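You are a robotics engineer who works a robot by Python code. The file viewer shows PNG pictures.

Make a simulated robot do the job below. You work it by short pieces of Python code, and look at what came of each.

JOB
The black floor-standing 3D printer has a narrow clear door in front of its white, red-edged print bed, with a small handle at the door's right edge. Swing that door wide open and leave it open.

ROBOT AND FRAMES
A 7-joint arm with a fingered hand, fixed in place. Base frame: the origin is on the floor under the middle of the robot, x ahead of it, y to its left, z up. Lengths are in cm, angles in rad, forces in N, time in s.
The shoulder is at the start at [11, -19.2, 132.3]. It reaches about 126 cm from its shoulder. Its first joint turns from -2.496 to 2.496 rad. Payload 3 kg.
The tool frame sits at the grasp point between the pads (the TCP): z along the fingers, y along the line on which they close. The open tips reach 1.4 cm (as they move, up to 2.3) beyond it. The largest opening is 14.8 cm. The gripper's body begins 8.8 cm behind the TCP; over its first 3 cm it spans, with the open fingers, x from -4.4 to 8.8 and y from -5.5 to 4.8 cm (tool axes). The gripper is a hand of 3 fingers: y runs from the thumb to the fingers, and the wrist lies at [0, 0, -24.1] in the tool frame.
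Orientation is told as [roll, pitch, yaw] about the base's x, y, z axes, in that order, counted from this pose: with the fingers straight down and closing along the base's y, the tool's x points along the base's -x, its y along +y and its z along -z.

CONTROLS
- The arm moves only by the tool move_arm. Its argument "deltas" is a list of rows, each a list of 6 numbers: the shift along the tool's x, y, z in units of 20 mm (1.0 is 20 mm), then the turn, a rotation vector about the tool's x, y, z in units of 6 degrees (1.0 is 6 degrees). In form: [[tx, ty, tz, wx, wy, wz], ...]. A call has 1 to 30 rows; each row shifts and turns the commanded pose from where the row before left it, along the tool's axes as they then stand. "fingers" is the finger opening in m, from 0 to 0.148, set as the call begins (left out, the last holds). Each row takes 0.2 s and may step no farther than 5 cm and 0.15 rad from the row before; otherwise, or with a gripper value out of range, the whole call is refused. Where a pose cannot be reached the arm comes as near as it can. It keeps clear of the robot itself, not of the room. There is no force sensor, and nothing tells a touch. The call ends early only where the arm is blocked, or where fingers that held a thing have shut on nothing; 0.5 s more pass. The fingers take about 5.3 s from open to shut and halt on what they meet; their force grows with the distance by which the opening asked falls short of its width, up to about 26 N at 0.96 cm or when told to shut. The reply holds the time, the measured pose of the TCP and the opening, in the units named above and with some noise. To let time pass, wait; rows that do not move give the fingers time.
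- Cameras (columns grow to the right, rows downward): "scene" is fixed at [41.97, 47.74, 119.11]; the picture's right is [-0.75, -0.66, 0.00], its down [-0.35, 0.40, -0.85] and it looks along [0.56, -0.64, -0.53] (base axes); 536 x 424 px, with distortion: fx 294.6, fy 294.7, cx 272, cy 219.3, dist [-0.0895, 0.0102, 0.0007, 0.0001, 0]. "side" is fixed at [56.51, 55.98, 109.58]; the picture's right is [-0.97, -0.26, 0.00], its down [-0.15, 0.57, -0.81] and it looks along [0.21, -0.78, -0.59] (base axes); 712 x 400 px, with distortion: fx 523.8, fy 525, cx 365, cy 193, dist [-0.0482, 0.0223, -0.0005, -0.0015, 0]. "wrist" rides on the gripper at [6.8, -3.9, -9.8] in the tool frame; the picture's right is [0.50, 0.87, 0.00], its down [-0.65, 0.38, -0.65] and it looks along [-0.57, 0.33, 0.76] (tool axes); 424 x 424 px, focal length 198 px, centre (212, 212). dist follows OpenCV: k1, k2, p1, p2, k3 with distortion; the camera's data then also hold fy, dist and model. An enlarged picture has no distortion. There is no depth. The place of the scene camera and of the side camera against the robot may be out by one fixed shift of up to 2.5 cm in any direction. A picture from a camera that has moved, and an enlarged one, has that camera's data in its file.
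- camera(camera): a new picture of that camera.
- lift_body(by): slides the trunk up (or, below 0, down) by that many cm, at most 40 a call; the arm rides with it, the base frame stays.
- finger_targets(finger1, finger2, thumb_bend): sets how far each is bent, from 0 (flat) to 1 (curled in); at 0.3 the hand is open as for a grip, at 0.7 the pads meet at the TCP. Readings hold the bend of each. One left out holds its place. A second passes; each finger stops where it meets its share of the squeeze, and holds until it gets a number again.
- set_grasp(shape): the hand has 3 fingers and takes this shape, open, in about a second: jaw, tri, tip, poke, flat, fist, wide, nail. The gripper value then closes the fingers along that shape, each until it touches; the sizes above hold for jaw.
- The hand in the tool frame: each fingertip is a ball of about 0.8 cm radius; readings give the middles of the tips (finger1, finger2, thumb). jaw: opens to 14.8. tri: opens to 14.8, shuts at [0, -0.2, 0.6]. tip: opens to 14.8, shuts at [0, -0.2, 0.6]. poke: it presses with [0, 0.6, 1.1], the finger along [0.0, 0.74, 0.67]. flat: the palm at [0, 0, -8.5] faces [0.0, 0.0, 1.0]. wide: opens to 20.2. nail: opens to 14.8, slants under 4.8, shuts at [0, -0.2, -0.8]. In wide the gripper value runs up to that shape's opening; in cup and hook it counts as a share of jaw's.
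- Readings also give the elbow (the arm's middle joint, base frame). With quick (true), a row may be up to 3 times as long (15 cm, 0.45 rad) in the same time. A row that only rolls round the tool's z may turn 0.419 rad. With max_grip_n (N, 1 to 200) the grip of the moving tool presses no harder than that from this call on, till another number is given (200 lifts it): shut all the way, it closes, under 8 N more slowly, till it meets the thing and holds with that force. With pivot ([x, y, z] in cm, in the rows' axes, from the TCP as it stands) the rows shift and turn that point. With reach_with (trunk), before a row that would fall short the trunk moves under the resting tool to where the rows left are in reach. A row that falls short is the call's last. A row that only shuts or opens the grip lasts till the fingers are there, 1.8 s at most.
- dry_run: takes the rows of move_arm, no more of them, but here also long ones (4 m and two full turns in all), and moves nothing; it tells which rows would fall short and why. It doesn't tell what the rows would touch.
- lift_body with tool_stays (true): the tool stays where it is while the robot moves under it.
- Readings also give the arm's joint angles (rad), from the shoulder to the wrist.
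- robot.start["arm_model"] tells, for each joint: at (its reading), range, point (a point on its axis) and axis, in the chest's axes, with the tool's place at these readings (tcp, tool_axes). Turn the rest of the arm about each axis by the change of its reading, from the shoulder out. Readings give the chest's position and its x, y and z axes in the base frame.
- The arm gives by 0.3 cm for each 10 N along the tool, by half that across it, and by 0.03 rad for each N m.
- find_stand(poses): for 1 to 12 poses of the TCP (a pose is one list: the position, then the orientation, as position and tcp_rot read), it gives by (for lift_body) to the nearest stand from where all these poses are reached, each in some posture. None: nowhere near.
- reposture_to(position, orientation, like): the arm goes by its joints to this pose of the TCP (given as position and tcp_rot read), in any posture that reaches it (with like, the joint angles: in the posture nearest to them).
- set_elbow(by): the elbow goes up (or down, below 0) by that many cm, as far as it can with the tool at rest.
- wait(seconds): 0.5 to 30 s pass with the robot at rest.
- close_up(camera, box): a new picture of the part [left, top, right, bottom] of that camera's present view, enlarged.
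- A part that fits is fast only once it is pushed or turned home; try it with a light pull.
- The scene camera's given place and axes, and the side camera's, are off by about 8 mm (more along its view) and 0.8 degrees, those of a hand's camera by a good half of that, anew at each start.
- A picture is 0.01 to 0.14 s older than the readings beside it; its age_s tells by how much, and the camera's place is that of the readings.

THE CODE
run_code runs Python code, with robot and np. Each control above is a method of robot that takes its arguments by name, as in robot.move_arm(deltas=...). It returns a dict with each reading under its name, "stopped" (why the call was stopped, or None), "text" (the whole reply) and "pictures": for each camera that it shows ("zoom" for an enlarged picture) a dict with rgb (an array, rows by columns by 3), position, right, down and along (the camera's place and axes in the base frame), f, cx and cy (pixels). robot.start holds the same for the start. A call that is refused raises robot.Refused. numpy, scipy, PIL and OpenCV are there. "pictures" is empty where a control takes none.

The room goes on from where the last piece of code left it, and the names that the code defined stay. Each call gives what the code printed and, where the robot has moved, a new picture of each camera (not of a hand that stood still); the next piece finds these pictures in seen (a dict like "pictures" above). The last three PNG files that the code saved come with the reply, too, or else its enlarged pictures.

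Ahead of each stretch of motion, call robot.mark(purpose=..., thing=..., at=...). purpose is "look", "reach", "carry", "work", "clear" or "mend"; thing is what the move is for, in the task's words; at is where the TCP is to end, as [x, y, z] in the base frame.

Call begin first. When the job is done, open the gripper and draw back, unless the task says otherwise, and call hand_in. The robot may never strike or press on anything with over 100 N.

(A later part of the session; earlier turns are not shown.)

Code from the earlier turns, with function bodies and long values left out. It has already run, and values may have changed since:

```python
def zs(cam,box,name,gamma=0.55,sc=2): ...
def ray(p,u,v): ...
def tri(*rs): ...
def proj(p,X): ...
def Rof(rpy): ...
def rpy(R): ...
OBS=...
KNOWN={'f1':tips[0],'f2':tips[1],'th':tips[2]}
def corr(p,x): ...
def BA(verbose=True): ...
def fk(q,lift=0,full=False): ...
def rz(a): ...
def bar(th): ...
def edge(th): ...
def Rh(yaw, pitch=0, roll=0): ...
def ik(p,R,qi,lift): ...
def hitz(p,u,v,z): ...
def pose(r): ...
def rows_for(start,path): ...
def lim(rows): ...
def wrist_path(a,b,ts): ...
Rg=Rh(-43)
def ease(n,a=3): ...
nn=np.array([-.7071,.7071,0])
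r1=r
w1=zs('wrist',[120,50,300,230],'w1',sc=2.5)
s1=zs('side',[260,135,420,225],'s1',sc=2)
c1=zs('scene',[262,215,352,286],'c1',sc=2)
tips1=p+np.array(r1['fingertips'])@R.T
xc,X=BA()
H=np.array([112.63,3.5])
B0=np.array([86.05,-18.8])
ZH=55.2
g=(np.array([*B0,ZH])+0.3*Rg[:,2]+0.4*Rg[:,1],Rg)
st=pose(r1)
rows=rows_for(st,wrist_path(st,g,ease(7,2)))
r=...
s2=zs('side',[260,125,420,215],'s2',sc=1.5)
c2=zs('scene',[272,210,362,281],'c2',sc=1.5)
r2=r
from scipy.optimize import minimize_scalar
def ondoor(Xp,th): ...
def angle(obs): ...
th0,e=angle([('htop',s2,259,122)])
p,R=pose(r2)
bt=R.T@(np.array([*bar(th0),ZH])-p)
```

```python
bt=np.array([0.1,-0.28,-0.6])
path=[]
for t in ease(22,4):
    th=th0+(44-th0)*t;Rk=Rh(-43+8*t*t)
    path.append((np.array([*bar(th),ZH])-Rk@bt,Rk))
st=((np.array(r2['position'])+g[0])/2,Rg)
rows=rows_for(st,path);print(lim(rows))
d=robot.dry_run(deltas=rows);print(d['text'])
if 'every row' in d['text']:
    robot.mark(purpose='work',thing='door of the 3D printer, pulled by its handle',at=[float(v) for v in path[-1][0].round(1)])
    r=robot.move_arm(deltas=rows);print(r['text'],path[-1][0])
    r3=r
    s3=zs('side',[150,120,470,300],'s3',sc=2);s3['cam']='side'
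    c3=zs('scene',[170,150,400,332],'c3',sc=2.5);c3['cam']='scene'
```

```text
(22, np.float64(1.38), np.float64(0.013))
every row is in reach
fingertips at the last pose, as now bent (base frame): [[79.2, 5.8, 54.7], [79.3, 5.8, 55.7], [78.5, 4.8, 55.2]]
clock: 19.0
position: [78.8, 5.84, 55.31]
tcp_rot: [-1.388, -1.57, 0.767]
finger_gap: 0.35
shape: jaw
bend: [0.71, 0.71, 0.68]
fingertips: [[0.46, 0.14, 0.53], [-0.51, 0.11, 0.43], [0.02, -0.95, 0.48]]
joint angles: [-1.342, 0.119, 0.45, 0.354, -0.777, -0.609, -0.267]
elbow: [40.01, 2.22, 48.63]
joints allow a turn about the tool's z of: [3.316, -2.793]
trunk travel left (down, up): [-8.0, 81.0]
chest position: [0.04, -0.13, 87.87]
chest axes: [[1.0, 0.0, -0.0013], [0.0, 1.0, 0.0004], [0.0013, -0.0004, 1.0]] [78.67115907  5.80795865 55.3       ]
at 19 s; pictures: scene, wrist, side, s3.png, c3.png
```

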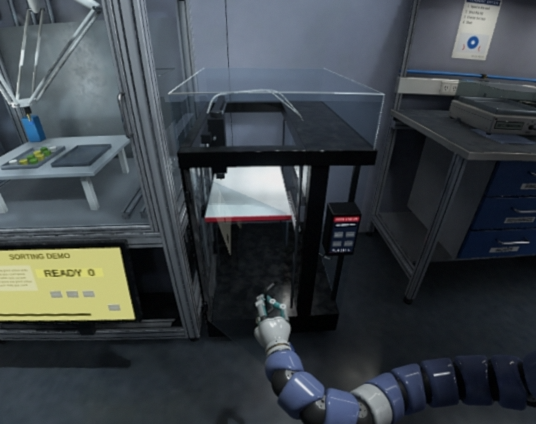

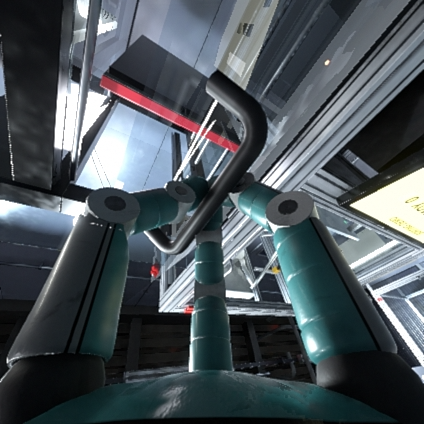

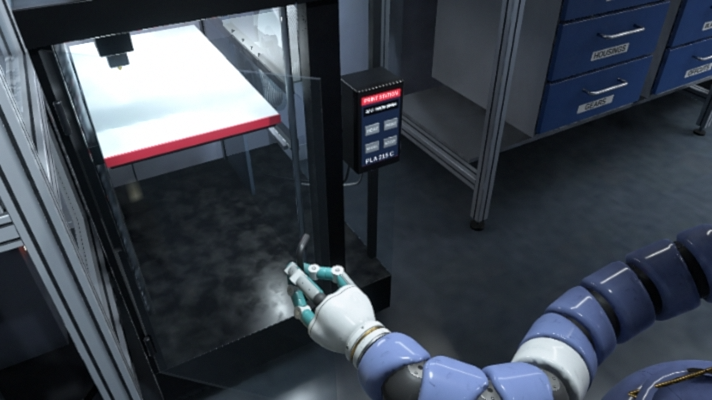

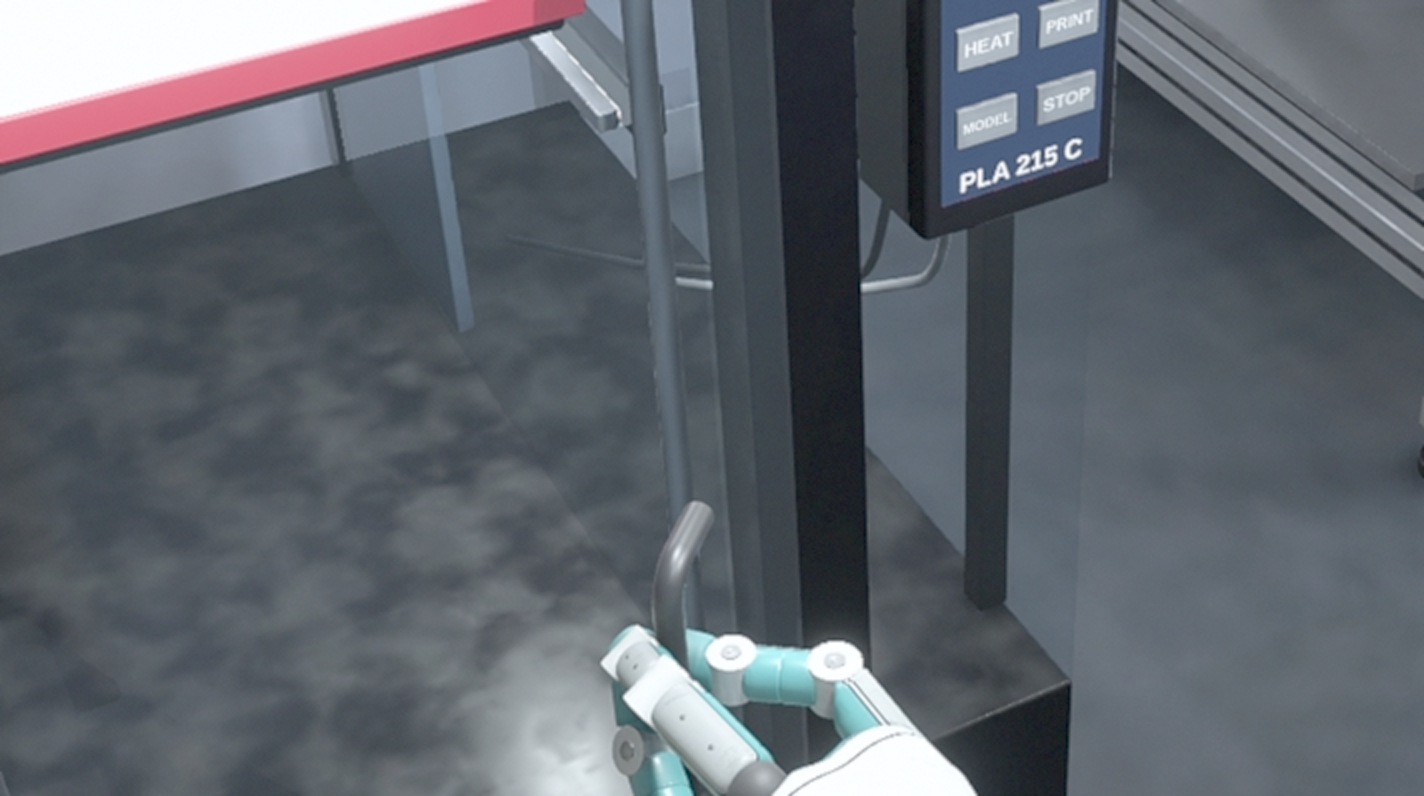

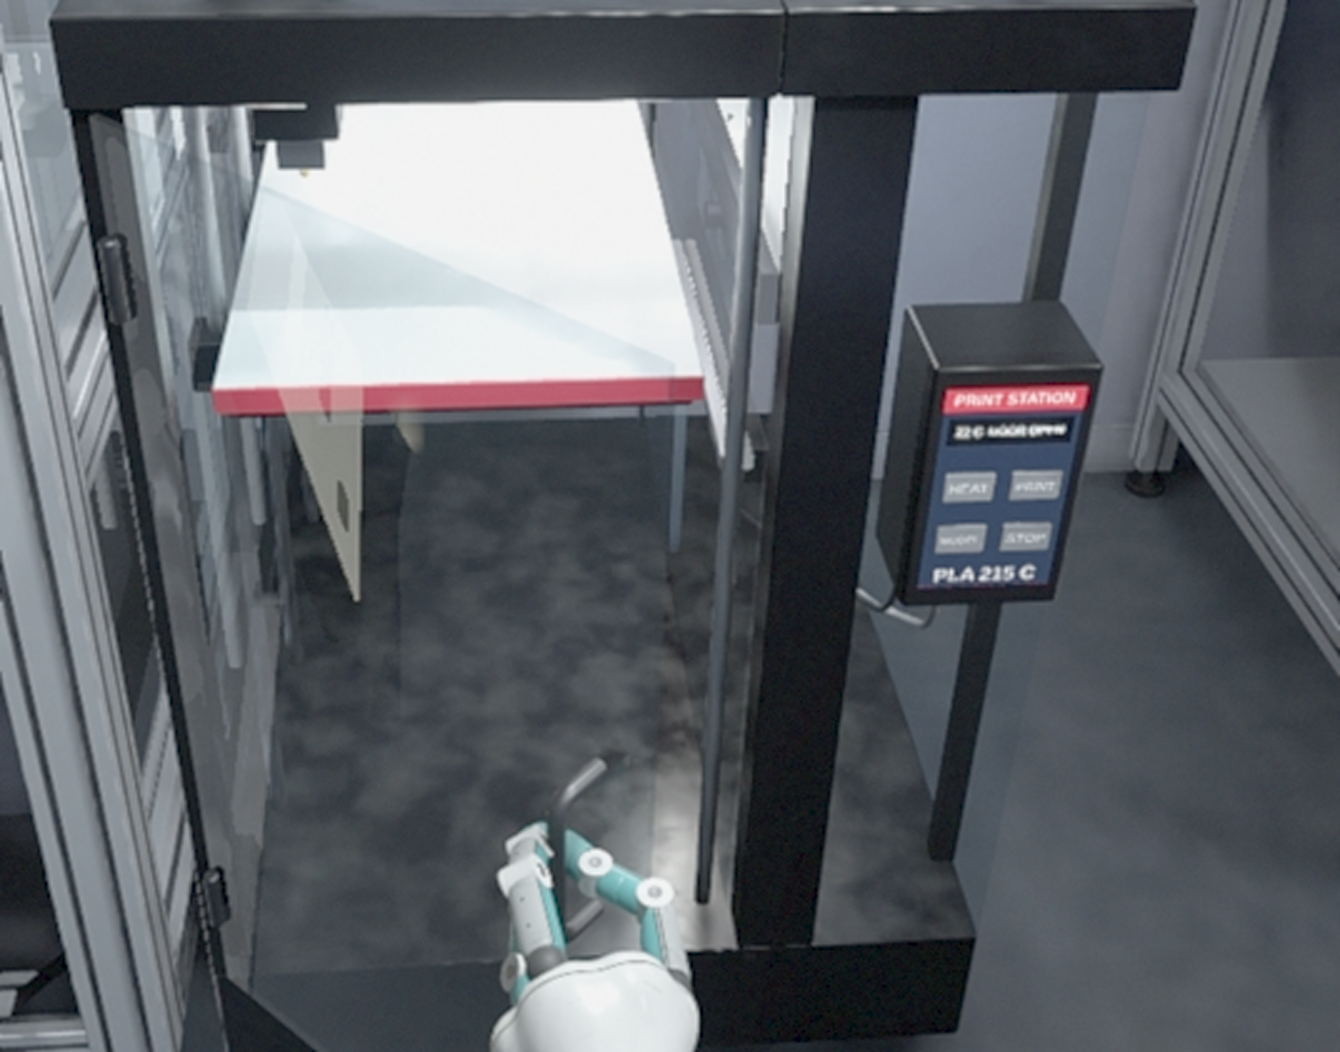

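```python
th1,e=angle([('htop',s3,702,511),('htop',c3,600,764)]);print(th1,e)
side=dict(seen['side']);side['cam']='side'
Ec=tri(ray(corr(c3,xc),672,362),ray(corr(side,xc),321,78));print('corner',Ec)
E0=np.array([86.15,-23.4]);print(edge(th1),bar(th1))
print(tri(ray(corr(c3,xc),600,764),ray(corr(s3,xc),702,511)),ondoor(X['htop'],th1))
p,R=pose(r3);print('bar in tool',R.T@(np.array([*bar(th1),ZH])-p))
def hand(gap):
    rt=(gap+1.6)/2;S=[]
    prof=np.array([[rt,0.6],[1.7+0.8*rt,-1.55],[4.15+0.42*rt,-4.2],[3.6,-8.8]])
    for a in np.radians([30,150,270]):
        for i in range(3):
            for t in np.linspace(0,1,4):
                rr,z=prof[i]*(1-t)+prof[i+1]*t;S.append([rr*np.cos(a),rr*np.sin(a),z,0.85 if i==0 else 1.15])
    S+=[[0,0,-10.5,5],[0,0,-14,4.5],[0,0,-19,5],[0,0,-24,6],[6.8,-3.9,-10.5,2.3]]
    return np.array(S)
def clear(ps,gap,th):
    S=hand(gap);W=ps[0]+S[:,:3]@ps[1].T
    a=H+rz(-np.radians(th))@(E0+[.14,-.14]-H);b=H+rz(-np.radians(th))@np.array([.35,-.35])
    t=np.clip((W[:,:2]-a)@(b-a)/((b-a)@(b-a)),0,1)
    dd=np.linalg.norm(W[:,:2]-(a+t[:,None]*(b-a)),axis=1)-S[:,3]-0.2
    hp=np.array([ondoor(X[u]*(1-k)+X[v]*k,th) for u,v in (('htop','htopc'),('htopc','hbotc'),('hbotc','hbot')) for k in np.linspace(0,1,20)])
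    dh=(np.linalg.norm(W[:,None]-hp[None],axis=2).min(1)-S[:,3]-0.5).min()
    return round(dd.min(),2),round(dh,2),round((W@nn+76.5-S[:,3]).min(),1),int(dd.argmin())
from scipy.interpolate import CubicSpline
def spline(keys,n,a=3,ts=None):
    K=np.array(keys,float);d=np.linalg.norm(np.diff(K,axis=0)*[1,1,1,0.25],axis=1);u=np.r_[0,np.cumsum(d)]/d.sum()
    cs=CubicSpline(u,K,bc_type='natural')
    return [(cs(t)[:3],Rh(cs(t)[3])) for t in (ease(n,a) if ts is None else ts)]
Rk=Rh(-35);p_now=path[-1][0]
rel=p_now+0.45*Rk[:,1]
print('released',clear((rel,Rk),4,th1))
k1=rel-2.5*Rk[:,2];k2=rel-5*Rk[:,2]
keys=[[*rel,-35],[*k1,-35],[*(k2-0.2*Rk[:,1]),-35],[71.5,7.3,55.3,-35],[70.5,2.5,55.3,-33],[73.5,-3,55.5,-20],[78,-4,56.3,5],[79.3,-1.3,57.5,27]]
around=spline(keys,24)
for ps in around: print(ps[0].round(1),clear(ps,4,th1),np.linalg.norm((ps[0]-24.1*ps[1][:,2])[:2]-[11,-19.2]).round(1))
rows=rows_for((p_now,Rk),around);print(lim(rows),robot.dry_run(deltas=rows)['text'])
```

```text
44.13 6.0
corner (array([74.78,  2.56, 84.2 ]), [0.08, 0.08])
[74.89350067  2.62993211] [78.02465256  6.00126535]
(array([77.93,  2.72, 60.22]), [0.07, 0.07]) [78.08059186  2.66680969 60.18773449]
bar in tool [ 0.11035539 -0.31989203 -0.72440386]
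released (np.float64(0.01), np.float64(0.93), np.float64(23.1), 24)
[78.5  6.5 55.3] (np.float64(0.31), np.float64(0.8), np.float64(23.6), 24) 62.0
[77.6  7.1 55.3] (np.float64(0.91), np.float64(0.68), np.float64(24.7), 24) 61.7
[76.3  8.  55.3] (np.float64(1.91), np.float64(1.48), np.float64(26.3), 24) 61.4
[75.   8.8 55.3] (np.float64(2.85), np.float64(2.65), np.float64(27.8), 24) 60.9
[73.5  8.7 55.3] (np.float64(3.43), np.float64(3.45), np.float64(28.8), 24) 59.7
[72.   7.8 55.3] (np.float64(3.82), np.float64(4.04), np.float64(29.2), 24) 58.1
[71.   6.5 55.3] (np.float64(4.17), np.float64(4.53), np.float64(29.0), 24) 56.4
[70.5  5.  55.3] (np.float64(3.54), np.float64(4.9), np.float64(28.2), 0) 54.8
[70.4  3.4 55.3] (np.float64(2.63), np.float64(5.23), np.float64(27.1), 0) 53.3
[70.6  1.8 55.3] (np.float64(1.97), np.float64(5.31), np.float64(25.8), 0) 51.9
[71.1  0.4 55.3] (np.float64(1.78), np.float64(5.06), np.float64(24.3), 0) 50.4
[71.7 -0.9 55.4] (np.float64(2.06), np.float64(4.92), np.float64(22.8), 0) 49.1
[72.6 -2.1 55.4] (np.float64(2.26), np.float64(4.86), np.float64(21.3), 4) 47.9
[73.5 -3.  55.5] (np.float64(2.39), np.float64(4.77), np.float64(19.9), 4) 46.8
[74.5 -3.7 55.6] (np.float64(2.61), np.float64(4.54), np.float64(18.5), 5) 45.9
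[75.5 -4.1 55.7] (np.float64(2.79), np.float64(4.32), np.float64(17.3), 5) 45.3
[76.4 -4.3 55.9] (np.float64(2.9), np.float64(4.1), np.float64(16.3), 6) 44.9
[77.3 -4.2 56.1] (np.float64(2.98), np.float64(3.85), np.float64(15.6), 6) 44.8
[78.  -4.  56.3] (np.float64(2.97), np.float64(3.52), np.float64(15.1), 6) 45.0
[78.5 -3.5 56.6] (np.float64(2.82), np.float64(3.1), np.float64(15.0), 6) 45.3
[78.9 -2.9 56.9] (np.float64(2.51), np.float64(2.61), np.float64(14.8), 4) 45.8
[79.1 -2.1 57.2] (np.float64(1.96), np.float64(2.02), np.float64(14.7), 4) 46.4
[79.2 -1.6 57.4] (np.float64(1.5), np.float64(1.53), np.float64(14.6), 0) 47.0
[79.3 -1.3 57.5] (np.float64(1.23), np.float64(1.28), np.float64(14.6), 0) 47.3
(24, np.float64(1.69), np.float64(0.095)) every row is in reach
fingertips at the last pose, as now bent (base frame): [[79.7, -1.0, 57.0], [79.7, -1.0, 58.0], [80.1, -1.9, 57.5]]
at 19 s; pictures: scene, wrist, side
```

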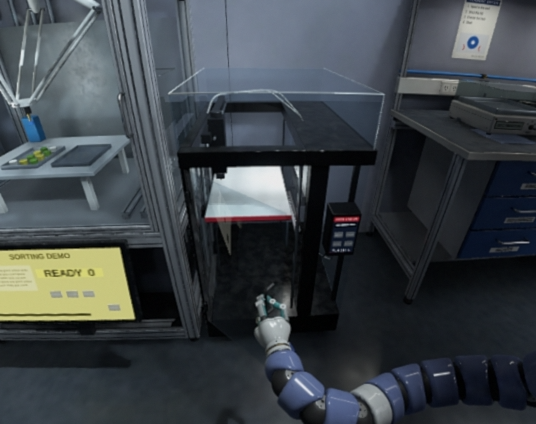

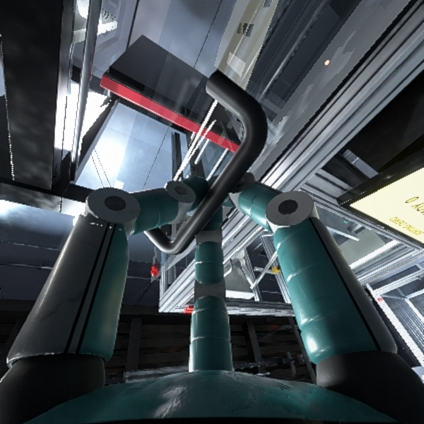

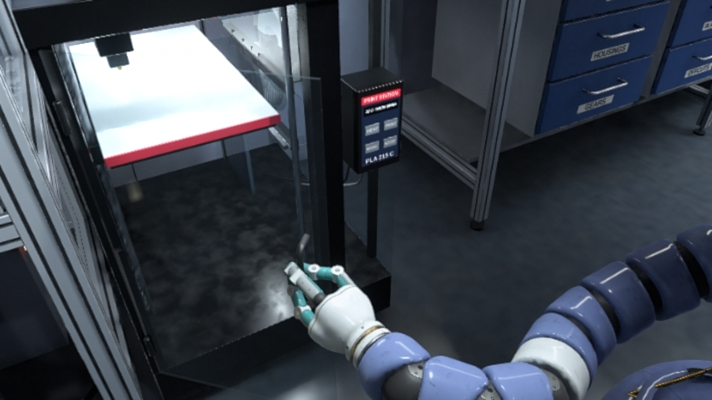

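```python
rel=p_now+0.4*Rk[:,1]-0.5*Rk[:,2]
robot.mark(purpose='clear',thing='door handle of the 3D printer',at=[float(v) for v in (rel-3.5*Rk[:,2]).round(1)])
pp=[(p_now+a*Rk[:,1]-b*Rk[:,2],Rk) for a,b in ((0,0),(0,0),(0,0),(0.05,0),(0.15,0.1),(0.3,0.3),(0.42,0.7),(0.42,1.7),(0.42,3.0),(0.42,4.0))]
r=robot.move_arm(deltas=rows_for((p_now,Rk),pp),fingers=0.04);print(r['text']);r4=r
s4=zs('side',[150,120,470,300],'s4',sc=2);s4['cam']='side'
```

```text
clock: 22.1
position: [75.76, 8.39, 55.41]
tcp_rot: [-1.414, -1.571, 0.798]
finger_gap: 4.12
shape: jaw
bend: [0.59, 0.59, 0.59]
fingertips: [[2.36, 1.39, 0.54], [-2.42, 1.38, 0.53], [0.06, -2.78, 0.56]]
joint angles: [-1.403, 0.117, 0.443, 0.36, -0.81, -0.634, -0.281]
elbow: [38.03, 3.82, 48.28]
joints allow a turn about the tool's z of: [3.316, -2.793]
trunk travel left (down, up): [-8.0, 81.0]
chest position: [0.02, -0.13, 87.87]
chest axes: [[1.0, 0.0, -0.0012], [0.0, 1.0, 0.0003], [0.0012, -0.0003, 1.0]]
at 22 s; pictures: scene, wrist, side, s4.png
```

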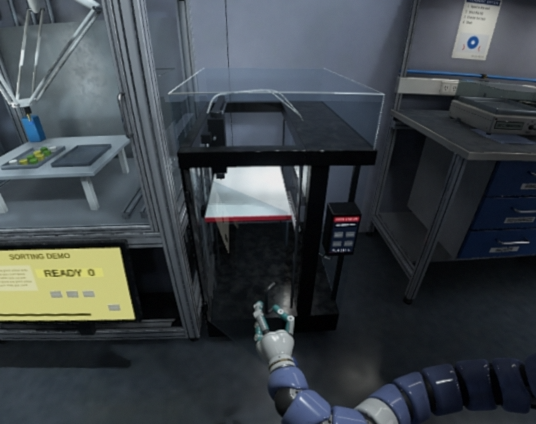

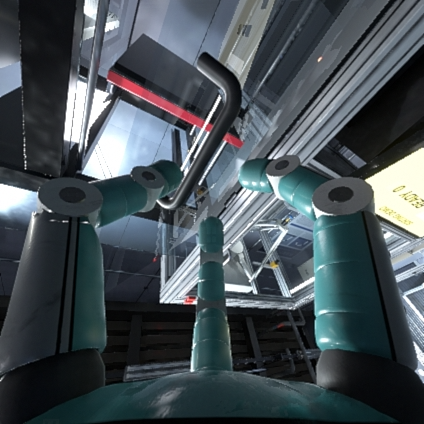

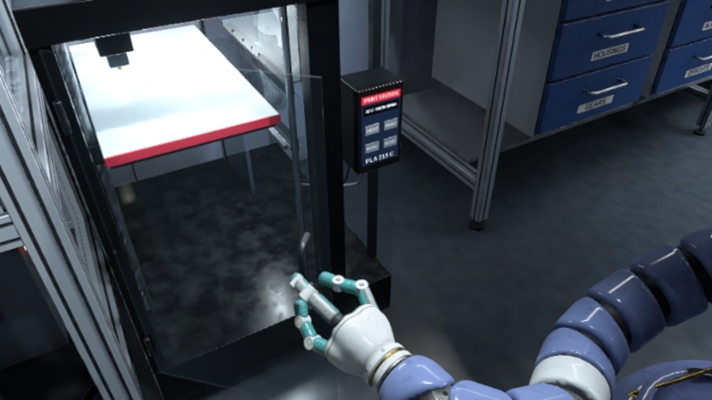

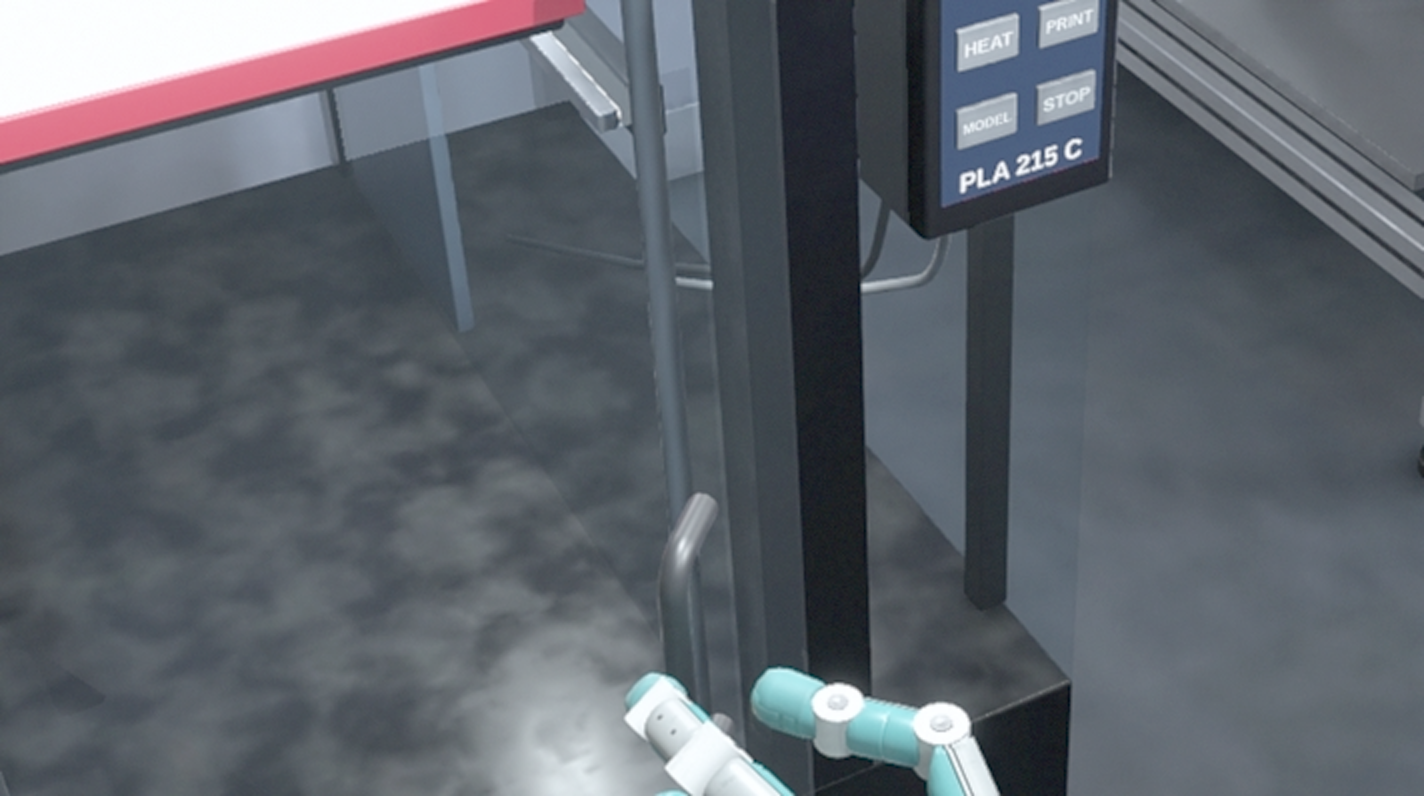

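```python
th2,e=angle([('htop',s4,707,503)]);print(th2,e)
st=(pp[-1][0],Rk)
u2=np.array([.7071,.7071]);n2=nn[:2]
F0=H-33*u2-1.63*n2;ft=np.array([0,1.38,0.55]);ZP=65
def push(th,yaw=None):
    Rq=Rh(np.interp(th,[40,55,75,92],[33,36,33,31.5]) if yaw is None else yaw)
    return (np.array([*(H+rz(-np.radians(th))@(F0-H)),ZP])-Rq@ft,Rq)
pe=push(th2-2.5)
keys=[[*st[0],-35],[72.5,8.0,55.3,-35],[70.2,3,55.6,-34],[73,-3.3,57,-23],[78.3,-5,60.5,4],[*pe[0],33]]
around=spline(keys,19)
for ps in around: print(ps[0].round(1),clear(ps,4,th2),np.linalg.norm((ps[0]-24.1*ps[1][:,2])[:2]-[11,-19.2]).round(1))
rows=rows_for(st,around);print(lim(rows))
ths=[50,60,70,80,86,88,90,91,92,93,94]
for t in ths: print(t,push(t)[0].round(1),clear(push(t),4,t),np.linalg.norm(push(t)[0][:2]-[11,-19.2]).round(1))
print(robot.dry_run(deltas=rows_for(st,around+[push(t) for t in ths]))['text'])
```

```text
43.48 6.8
[74.9  8.4 55.3] (np.float64(2.92), np.float64(2.68), np.float64(27.6), 24) 60.6
[73.5  8.3 55.3] (np.float64(3.42), np.float64(3.38), np.float64(28.5), 24) 59.5
[71.8  7.5 55.3] (np.float64(4.05), np.float64(4.23), np.float64(29.1), 24) 57.7
[70.7  5.7 55.4] (np.float64(4.32), np.float64(4.73), np.float64(28.6), 0) 55.6
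[70.2  3.5 55.6] (np.float64(3.07), np.float64(5.26), np.float64(27.4), 0) 53.5
[70.3  1.4 55.8] (np.float64(2.26), np.float64(5.43), np.float64(25.7), 0) 51.5
[71.  -0.5 56.1] (np.float64(2.12), np.float64(5.07), np.float64(23.8), 0) 49.8
[71.9 -2.1 56.5] (np.float64(2.5), np.float64(4.83), np.float64(21.8), 4) 48.3
[73.1 -3.4 57.1] (np.float64(2.53), np.float64(4.73), np.float64(19.9), 4) 47.1
[74.4 -4.3 57.7] (np.float64(2.77), np.float64(4.68), np.float64(18.2), 5) 46.1
[75.6 -4.9 58.4] (np.float64(2.99), np.float64(4.64), np.float64(16.7), 6) 45.3
[76.8 -5.2 59.2] (np.float64(3.21), np.float64(4.74), np.float64(15.4), 7) 44.9
[77.9 -5.1 60.1] (np.float64(3.35), np.float64(4.95), np.float64(14.5), 7) 44.9
[78.7 -4.8 61. ] (np.float64(3.42), np.float64(4.41), np.float64(14.0), 7) 45.2
[79.2 -4.3 61.9] (np.float64(3.36), np.float64(3.69), np.float64(13.7), 7) 45.8
[79.6 -3.6 62.9] (np.float64(2.99), np.float64(2.98), np.float64(13.4), 4) 46.6
[79.9 -2.8 64. ] (np.float64(2.33), np.float64(2.37), np.float64(13.2), 0) 47.7
[80.1 -2.2 64.7] (np.float64(1.76), np.float64(2.09), np.float64(13.1), 0) 48.6
[80.1 -1.9 65. ] (np.float64(1.48), np.float64(2.01), np.float64(13.0), 0) 49.1
(19, np.float64(2.25), np.float64(0.113))
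50 [80.   3.3 65. ] (np.float64(0.04), np.float64(1.01), np.float64(16.6), 0) 72.5
60 [80.7  9.  65. ] (np.float64(0.03), np.float64(1.28), np.float64(20.1), 0) 75.2
70 [82.3 14.5 65. ] (np.float64(0.03), np.float64(1.49), np.float64(23.0), 0) 78.9
80 [84.9 19.6 65. ] (np.float64(0.03), np.float64(1.64), np.float64(24.9), 0) 83.5
86 [86.9 22.5 65. ] (np.float64(0.03), np.float64(1.68), np.float64(25.5), 0) 86.6
88 [87.6 23.4 65. ] (np.float64(0.03), np.float64(1.7), np.float64(25.7), 0) 87.7
90 [88.4 24.2 65. ] (np.float64(0.03), np.float64(1.71), np.float64(25.8), 0) 88.7
91 [88.8 24.6 65. ] (np.float64(0.03), np.float64(1.72), np.float64(25.8), 0) 89.3
92 [89.2 25.1 65. ] (np.float64(0.03), np.float64(1.73), np.float64(25.8), 0) 89.8
93 [89.6 25.5 65. ] (np.float64(0.03), np.float64(1.73), np.float64(25.8), 0) 90.4
94 [90.  25.9 65. ] (np.float64(0.03), np.float64(1.74), np.float64(25.8), 0) 91.0
every row is in reach
fingertips at the last pose, as now bent (base frame): [[89.9, 27.3, 62.5], [89.9, 27.4, 67.3], [92.1, 23.8, 64.9]]
at 22 s; pictures: scene, wrist, side
```

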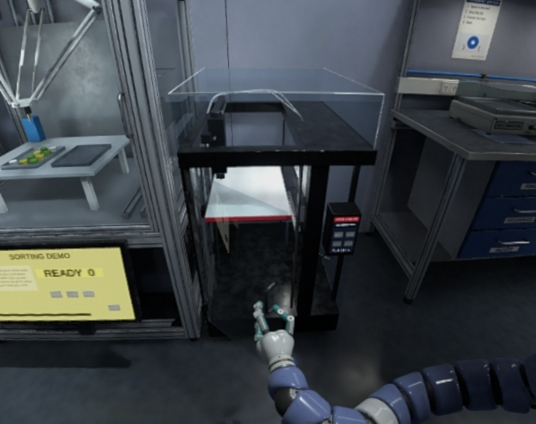

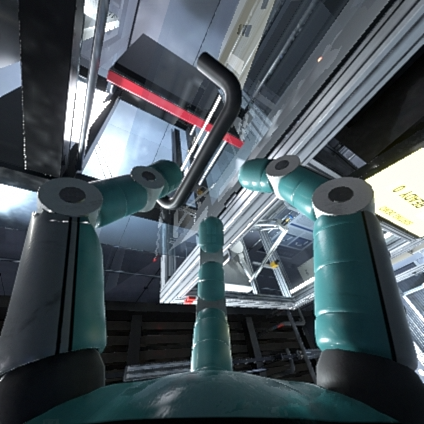

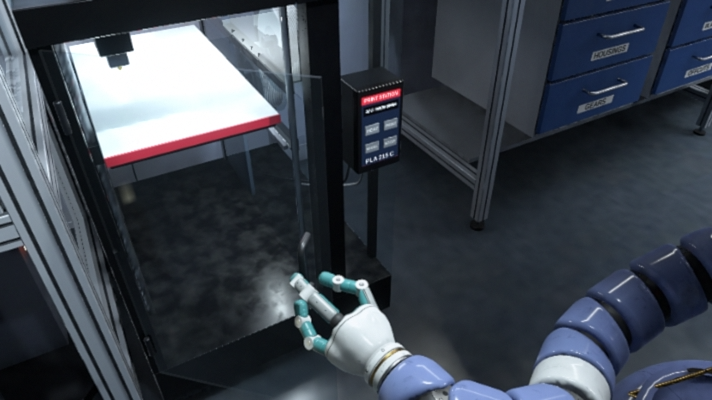

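```python
robot.mark(purpose='reach',thing='inner face of the printer door',at=[float(v) for v in around[-1][0].round(1)])
r=robot.move_arm(deltas=rows);print(r['text']);r5=r
s5=zs('side',[150,120,470,300],'s5',sc=2);s5['cam']='side'
```

```text
clock: 26.6
position: [80.16, -1.95, 65.03]
tcp_rot: [-2.702, -1.567, -3.008]
finger_gap: 4.11
shape: jaw
bend: [0.59, 0.59, 0.59]
fingertips: [[2.48, 1.43, 0.63], [-2.42, 1.38, 0.53], [0.06, -2.78, 0.56]]
joint angles: [-0.122, 0.079, 0.483, 0.569, 0.822, -0.202, -1.218]
elbow: [39.41, -33.52, 52.54]
joints allow a turn about the tool's z of: [5.76, -2.094]
trunk travel left (down, up): [-8.0, 81.0]
chest position: [0.03, -0.23, 87.83]
chest axes: [[1.0, -0.0001, -0.0013], [0.0001, 1.0, 0.0015], [0.0013, -0.0015, 1.0]]
at 27 s; pictures: scene, wrist, side, s5.png
```

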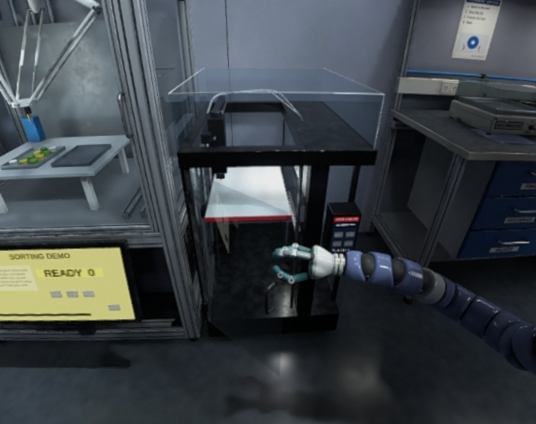

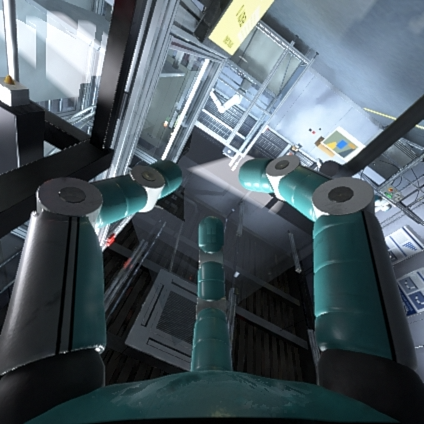

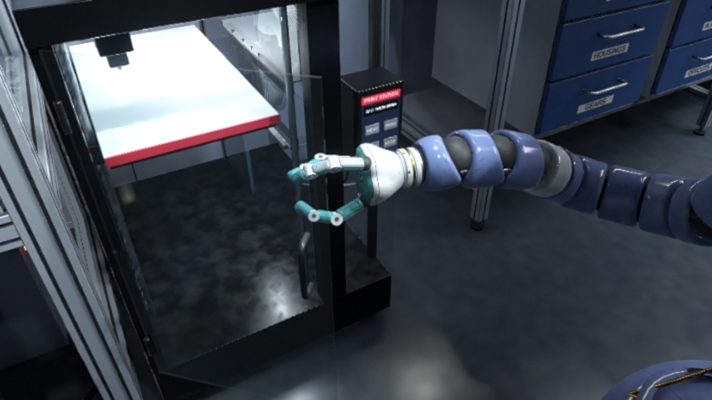

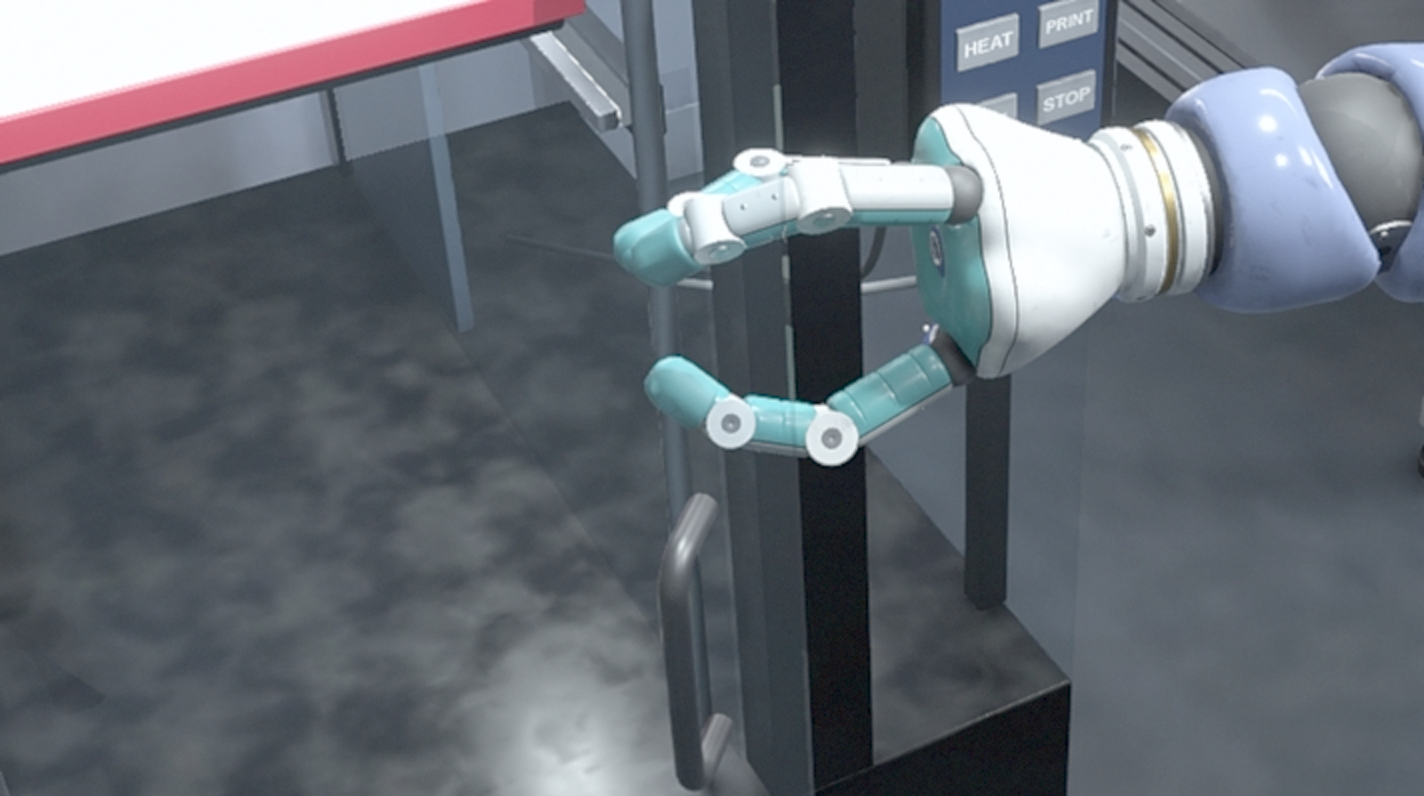

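```python
t0=th2-2.5
w=np.minimum(1,np.minimum(np.arange(1,27)/4,np.arange(26,0,-1)/8));ts=np.cumsum(w)/w.sum()
pth=[push(t0+(90-t0)*t) for t in ts]
rows=rows_for(around[-1],pth);print(lim(rows))
d=robot.dry_run(deltas=rows);print(d['text'])
if 'every row' in d['text']:
    robot.mark(purpose='work',thing='door of the 3D printer, pushed wide open',at=[float(v) for v in pth[-1][0].round(1)])
    r=robot.move_arm(deltas=rows);print(r['text'],pth[-1][0]);r6=r
    c6=zs('scene',[60,150,400,419],'c6',sc=2.5);c6['cam']='scene'
    for n in ('htop','hbot'): print(proj(corr(c6,xc),ondoor(X[n],90)),proj(corr(side,xc),ondoor(X[n],90)))
```

```text
(26, np.float64(1.35), np.float64(0.008))
every row is in reach
fingertips at the last pose, as now bent (base frame): [[88.3, 25.7, 62.4], [88.3, 25.7, 67.3], [90.5, 22.1, 64.9]]
clock: 32.2
position: [88.51, 24.22, 64.96]
tcp_rot: [1.76, -1.569, -1.208]
finger_gap: 4.11
shape: jaw
bend: [0.59, 0.59, 0.59]
fingertips: [[2.48, 1.43, 0.63], [-2.42, 1.38, 0.53], [0.06, -2.78, 0.56]]
joint angles: [-0.716, 0.178, 0.284, 0.426, 0.216, -0.227, -1.253]
elbow: [48.02, -5.9, 51.1]
joints allow a turn about the tool's z of: [5.411, -2.269]
trunk travel left (down, up): [-8.0, 81.0]
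chest position: [0.17, -0.08, 87.68]
chest axes: [[1.0, 0.0, -0.0016], [0.0, 1.0, 0.0006], [0.0016, -0.0006, 1.0]] [88.39973089 24.21849276 65.        ]
[486.85742499 631.30301557] [141.05637054 365.27700346]
[511.26334135 723.75525063] [162.49715729 416.12990985]
at 32 s; pictures: scene, wrist, side, c6.png
```

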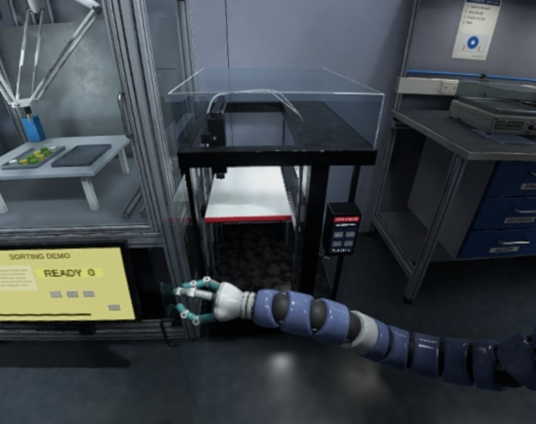

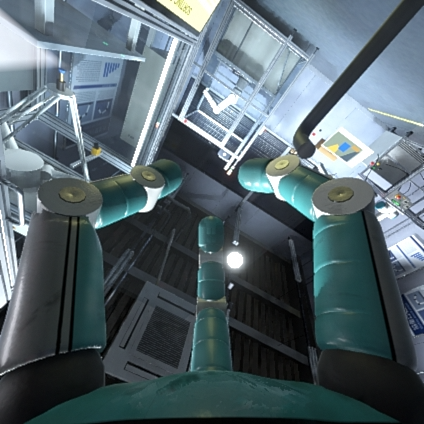

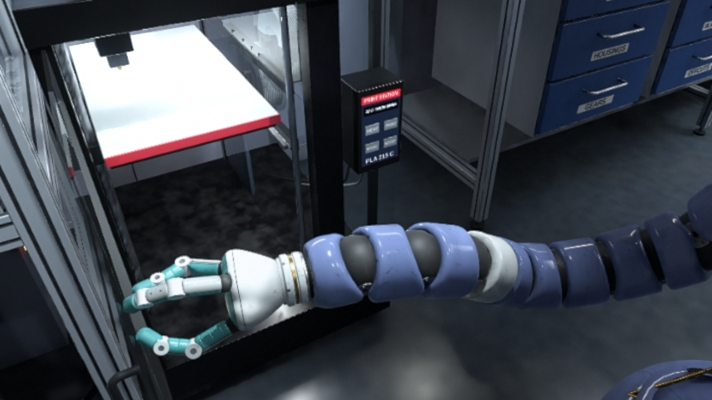

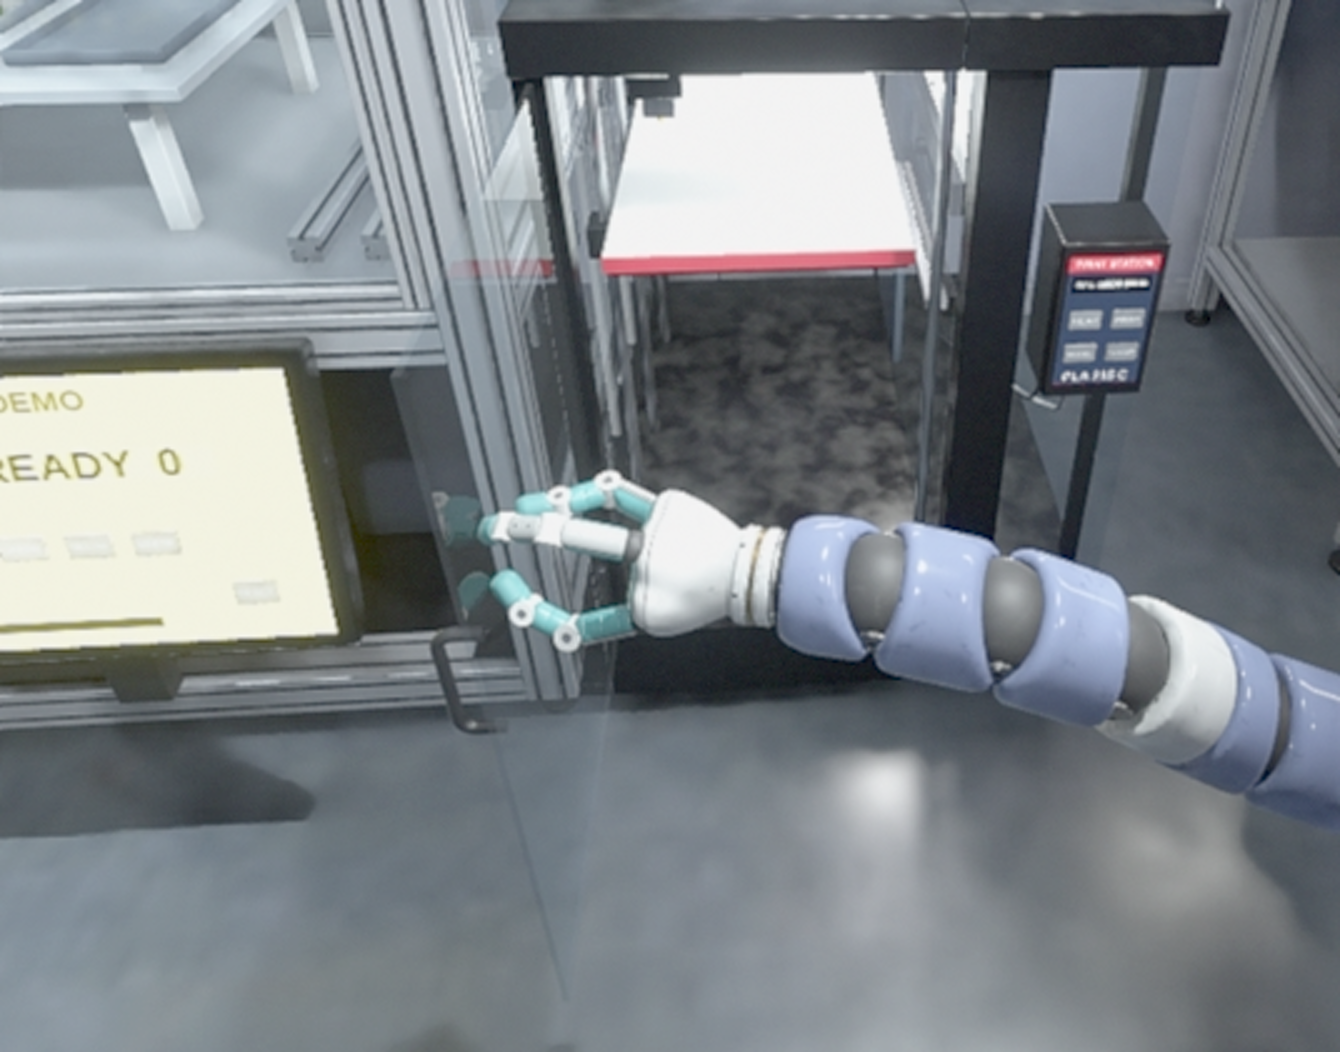

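```python
c7=zs('scene',[140,285,230,356],'c7',sc=2);c7['cam']='scene'
s7=zs('side',[70,310,230,400],'s7',sc=1.5);s7['cam']='side'
s8=zs('side',[0,30,240,165],'s8',sc=1.5);s8['cam']='side'
for t in (90,92):
  for n in ('htop','hbot','htopc','hbotc'): print(t,n,proj(corr(c7,xc),ondoor(X[n],t)).round(),proj(corr(s7,xc),ondoor(X[n],t)).round())
print(robot.dry_run(deltas=rows_for(pth[-1],[push(t) for t in (93,96,99,102,105,110)]))['text'])
```

```text
90 htop [425. 400.] [479. 363.]
90 hbot [501. 685.] [616. 695.]
90 htopc [261. 408.] [260. 454.]
90 hbotc [355. 694.] [431. 781.]
92 htop [368. 402.] [403. 394.]
92 hbot [447. 688.] [549. 726.]
92 htopc [204. 406.] [179. 481.]
92 hbotc [302. 693.] [359. 808.]
every row is in reach
fingertips at the last pose, as now bent (base frame): [[97.4, 32.7, 62.4], [97.3, 32.7, 67.3], [99.5, 29.1, 64.9]]
at 32 s; pictures: scene, wrist, side, c7.png, s7.png, s8.png
```

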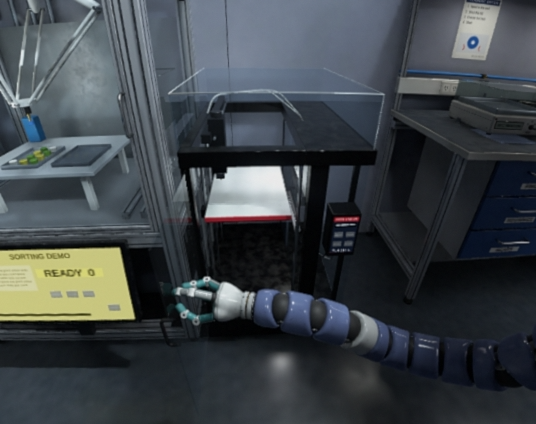

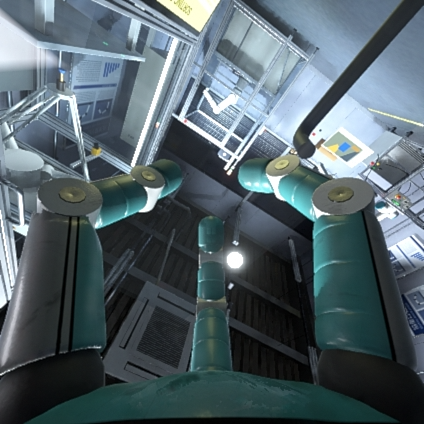

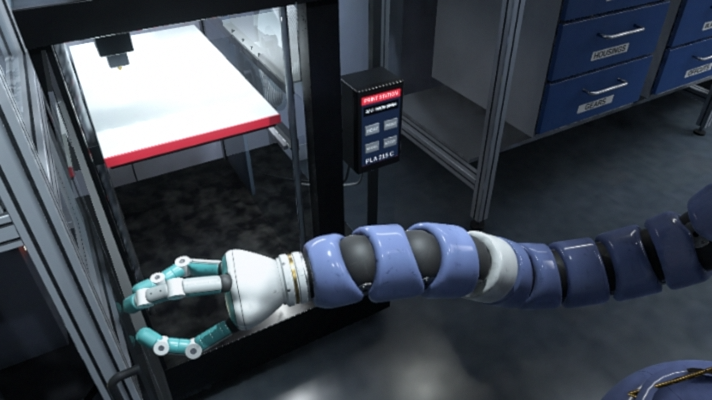

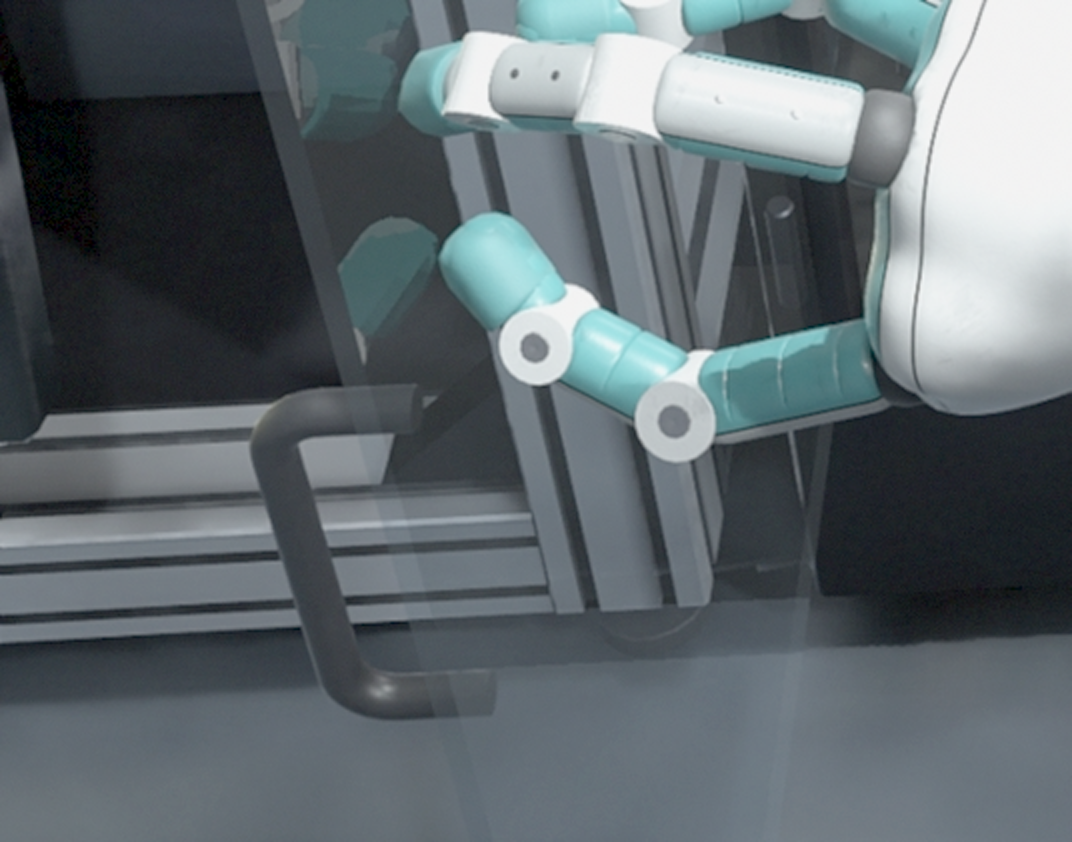

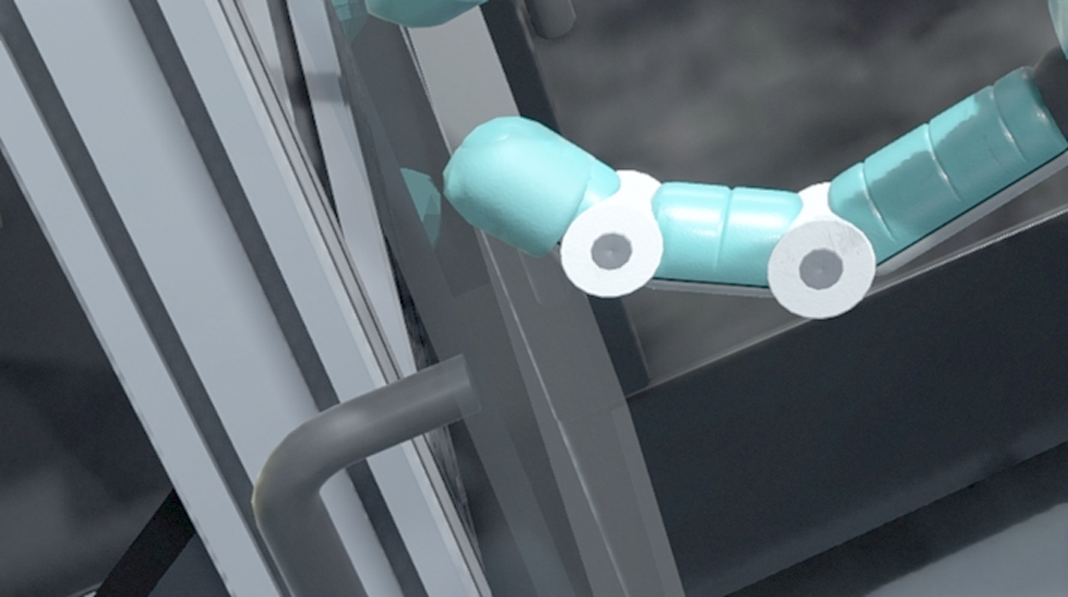

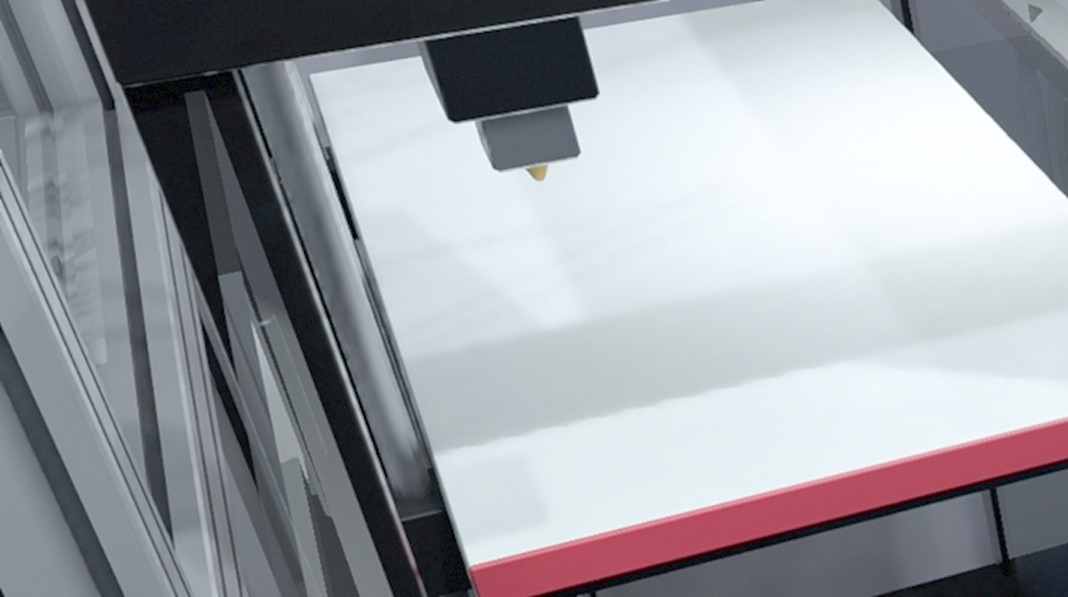

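```python
robot.mark(purpose='work',thing='door of the 3D printer, pushed wide open',at=[float(v) for v in push(98)[0].round(1)])
cur=pth[-1];tc=90
for tn in (94,98):
    seg=[push(tc+(tn-tc)*t) for t in (0.25,0.55,0.82,1)]
    r=robot.move_arm(deltas=rows_for(cur,seg));cur=seg[-1];tc=tn
    err=cur[1].T@(np.array(r['position'])-cur[0]);df=np.abs(np.array(r['fingertips'])-np.array(r6['fingertips'])).max()
    print(tn,r['stopped'],err.round(2),df,r['fingertips'])
    if r['stopped'] or err[2]<-0.15 or df>0.25: break
c8=zs('scene',[120,285,210,356],'c8',sc=2);c8['cam']='scene'
for n in ('htop','hbot'): print(tc,n,proj(corr(c8,xc),ondoor(X[n],tc)).round())
```

```text
94 None [0.01 0.06 0.06] 0.0 [[2.48, 1.43, 0.63], [-2.42, 1.38, 0.53], [0.06, -2.78, 0.56]]
98 stopped in row 4: the arm was blocked; the commanded pose is now the measured one [ 0.03 -0.28 -1.82] 0.53 [[2.76, 1.81, 0.66], [-2.62, 1.91, 0.71], [-0.01, -3.05, 0.63]]
98 htop [432. 394.]
98 hbot [524. 677.]
at 36 s; pictures: scene, wrist, side, c8.png
```

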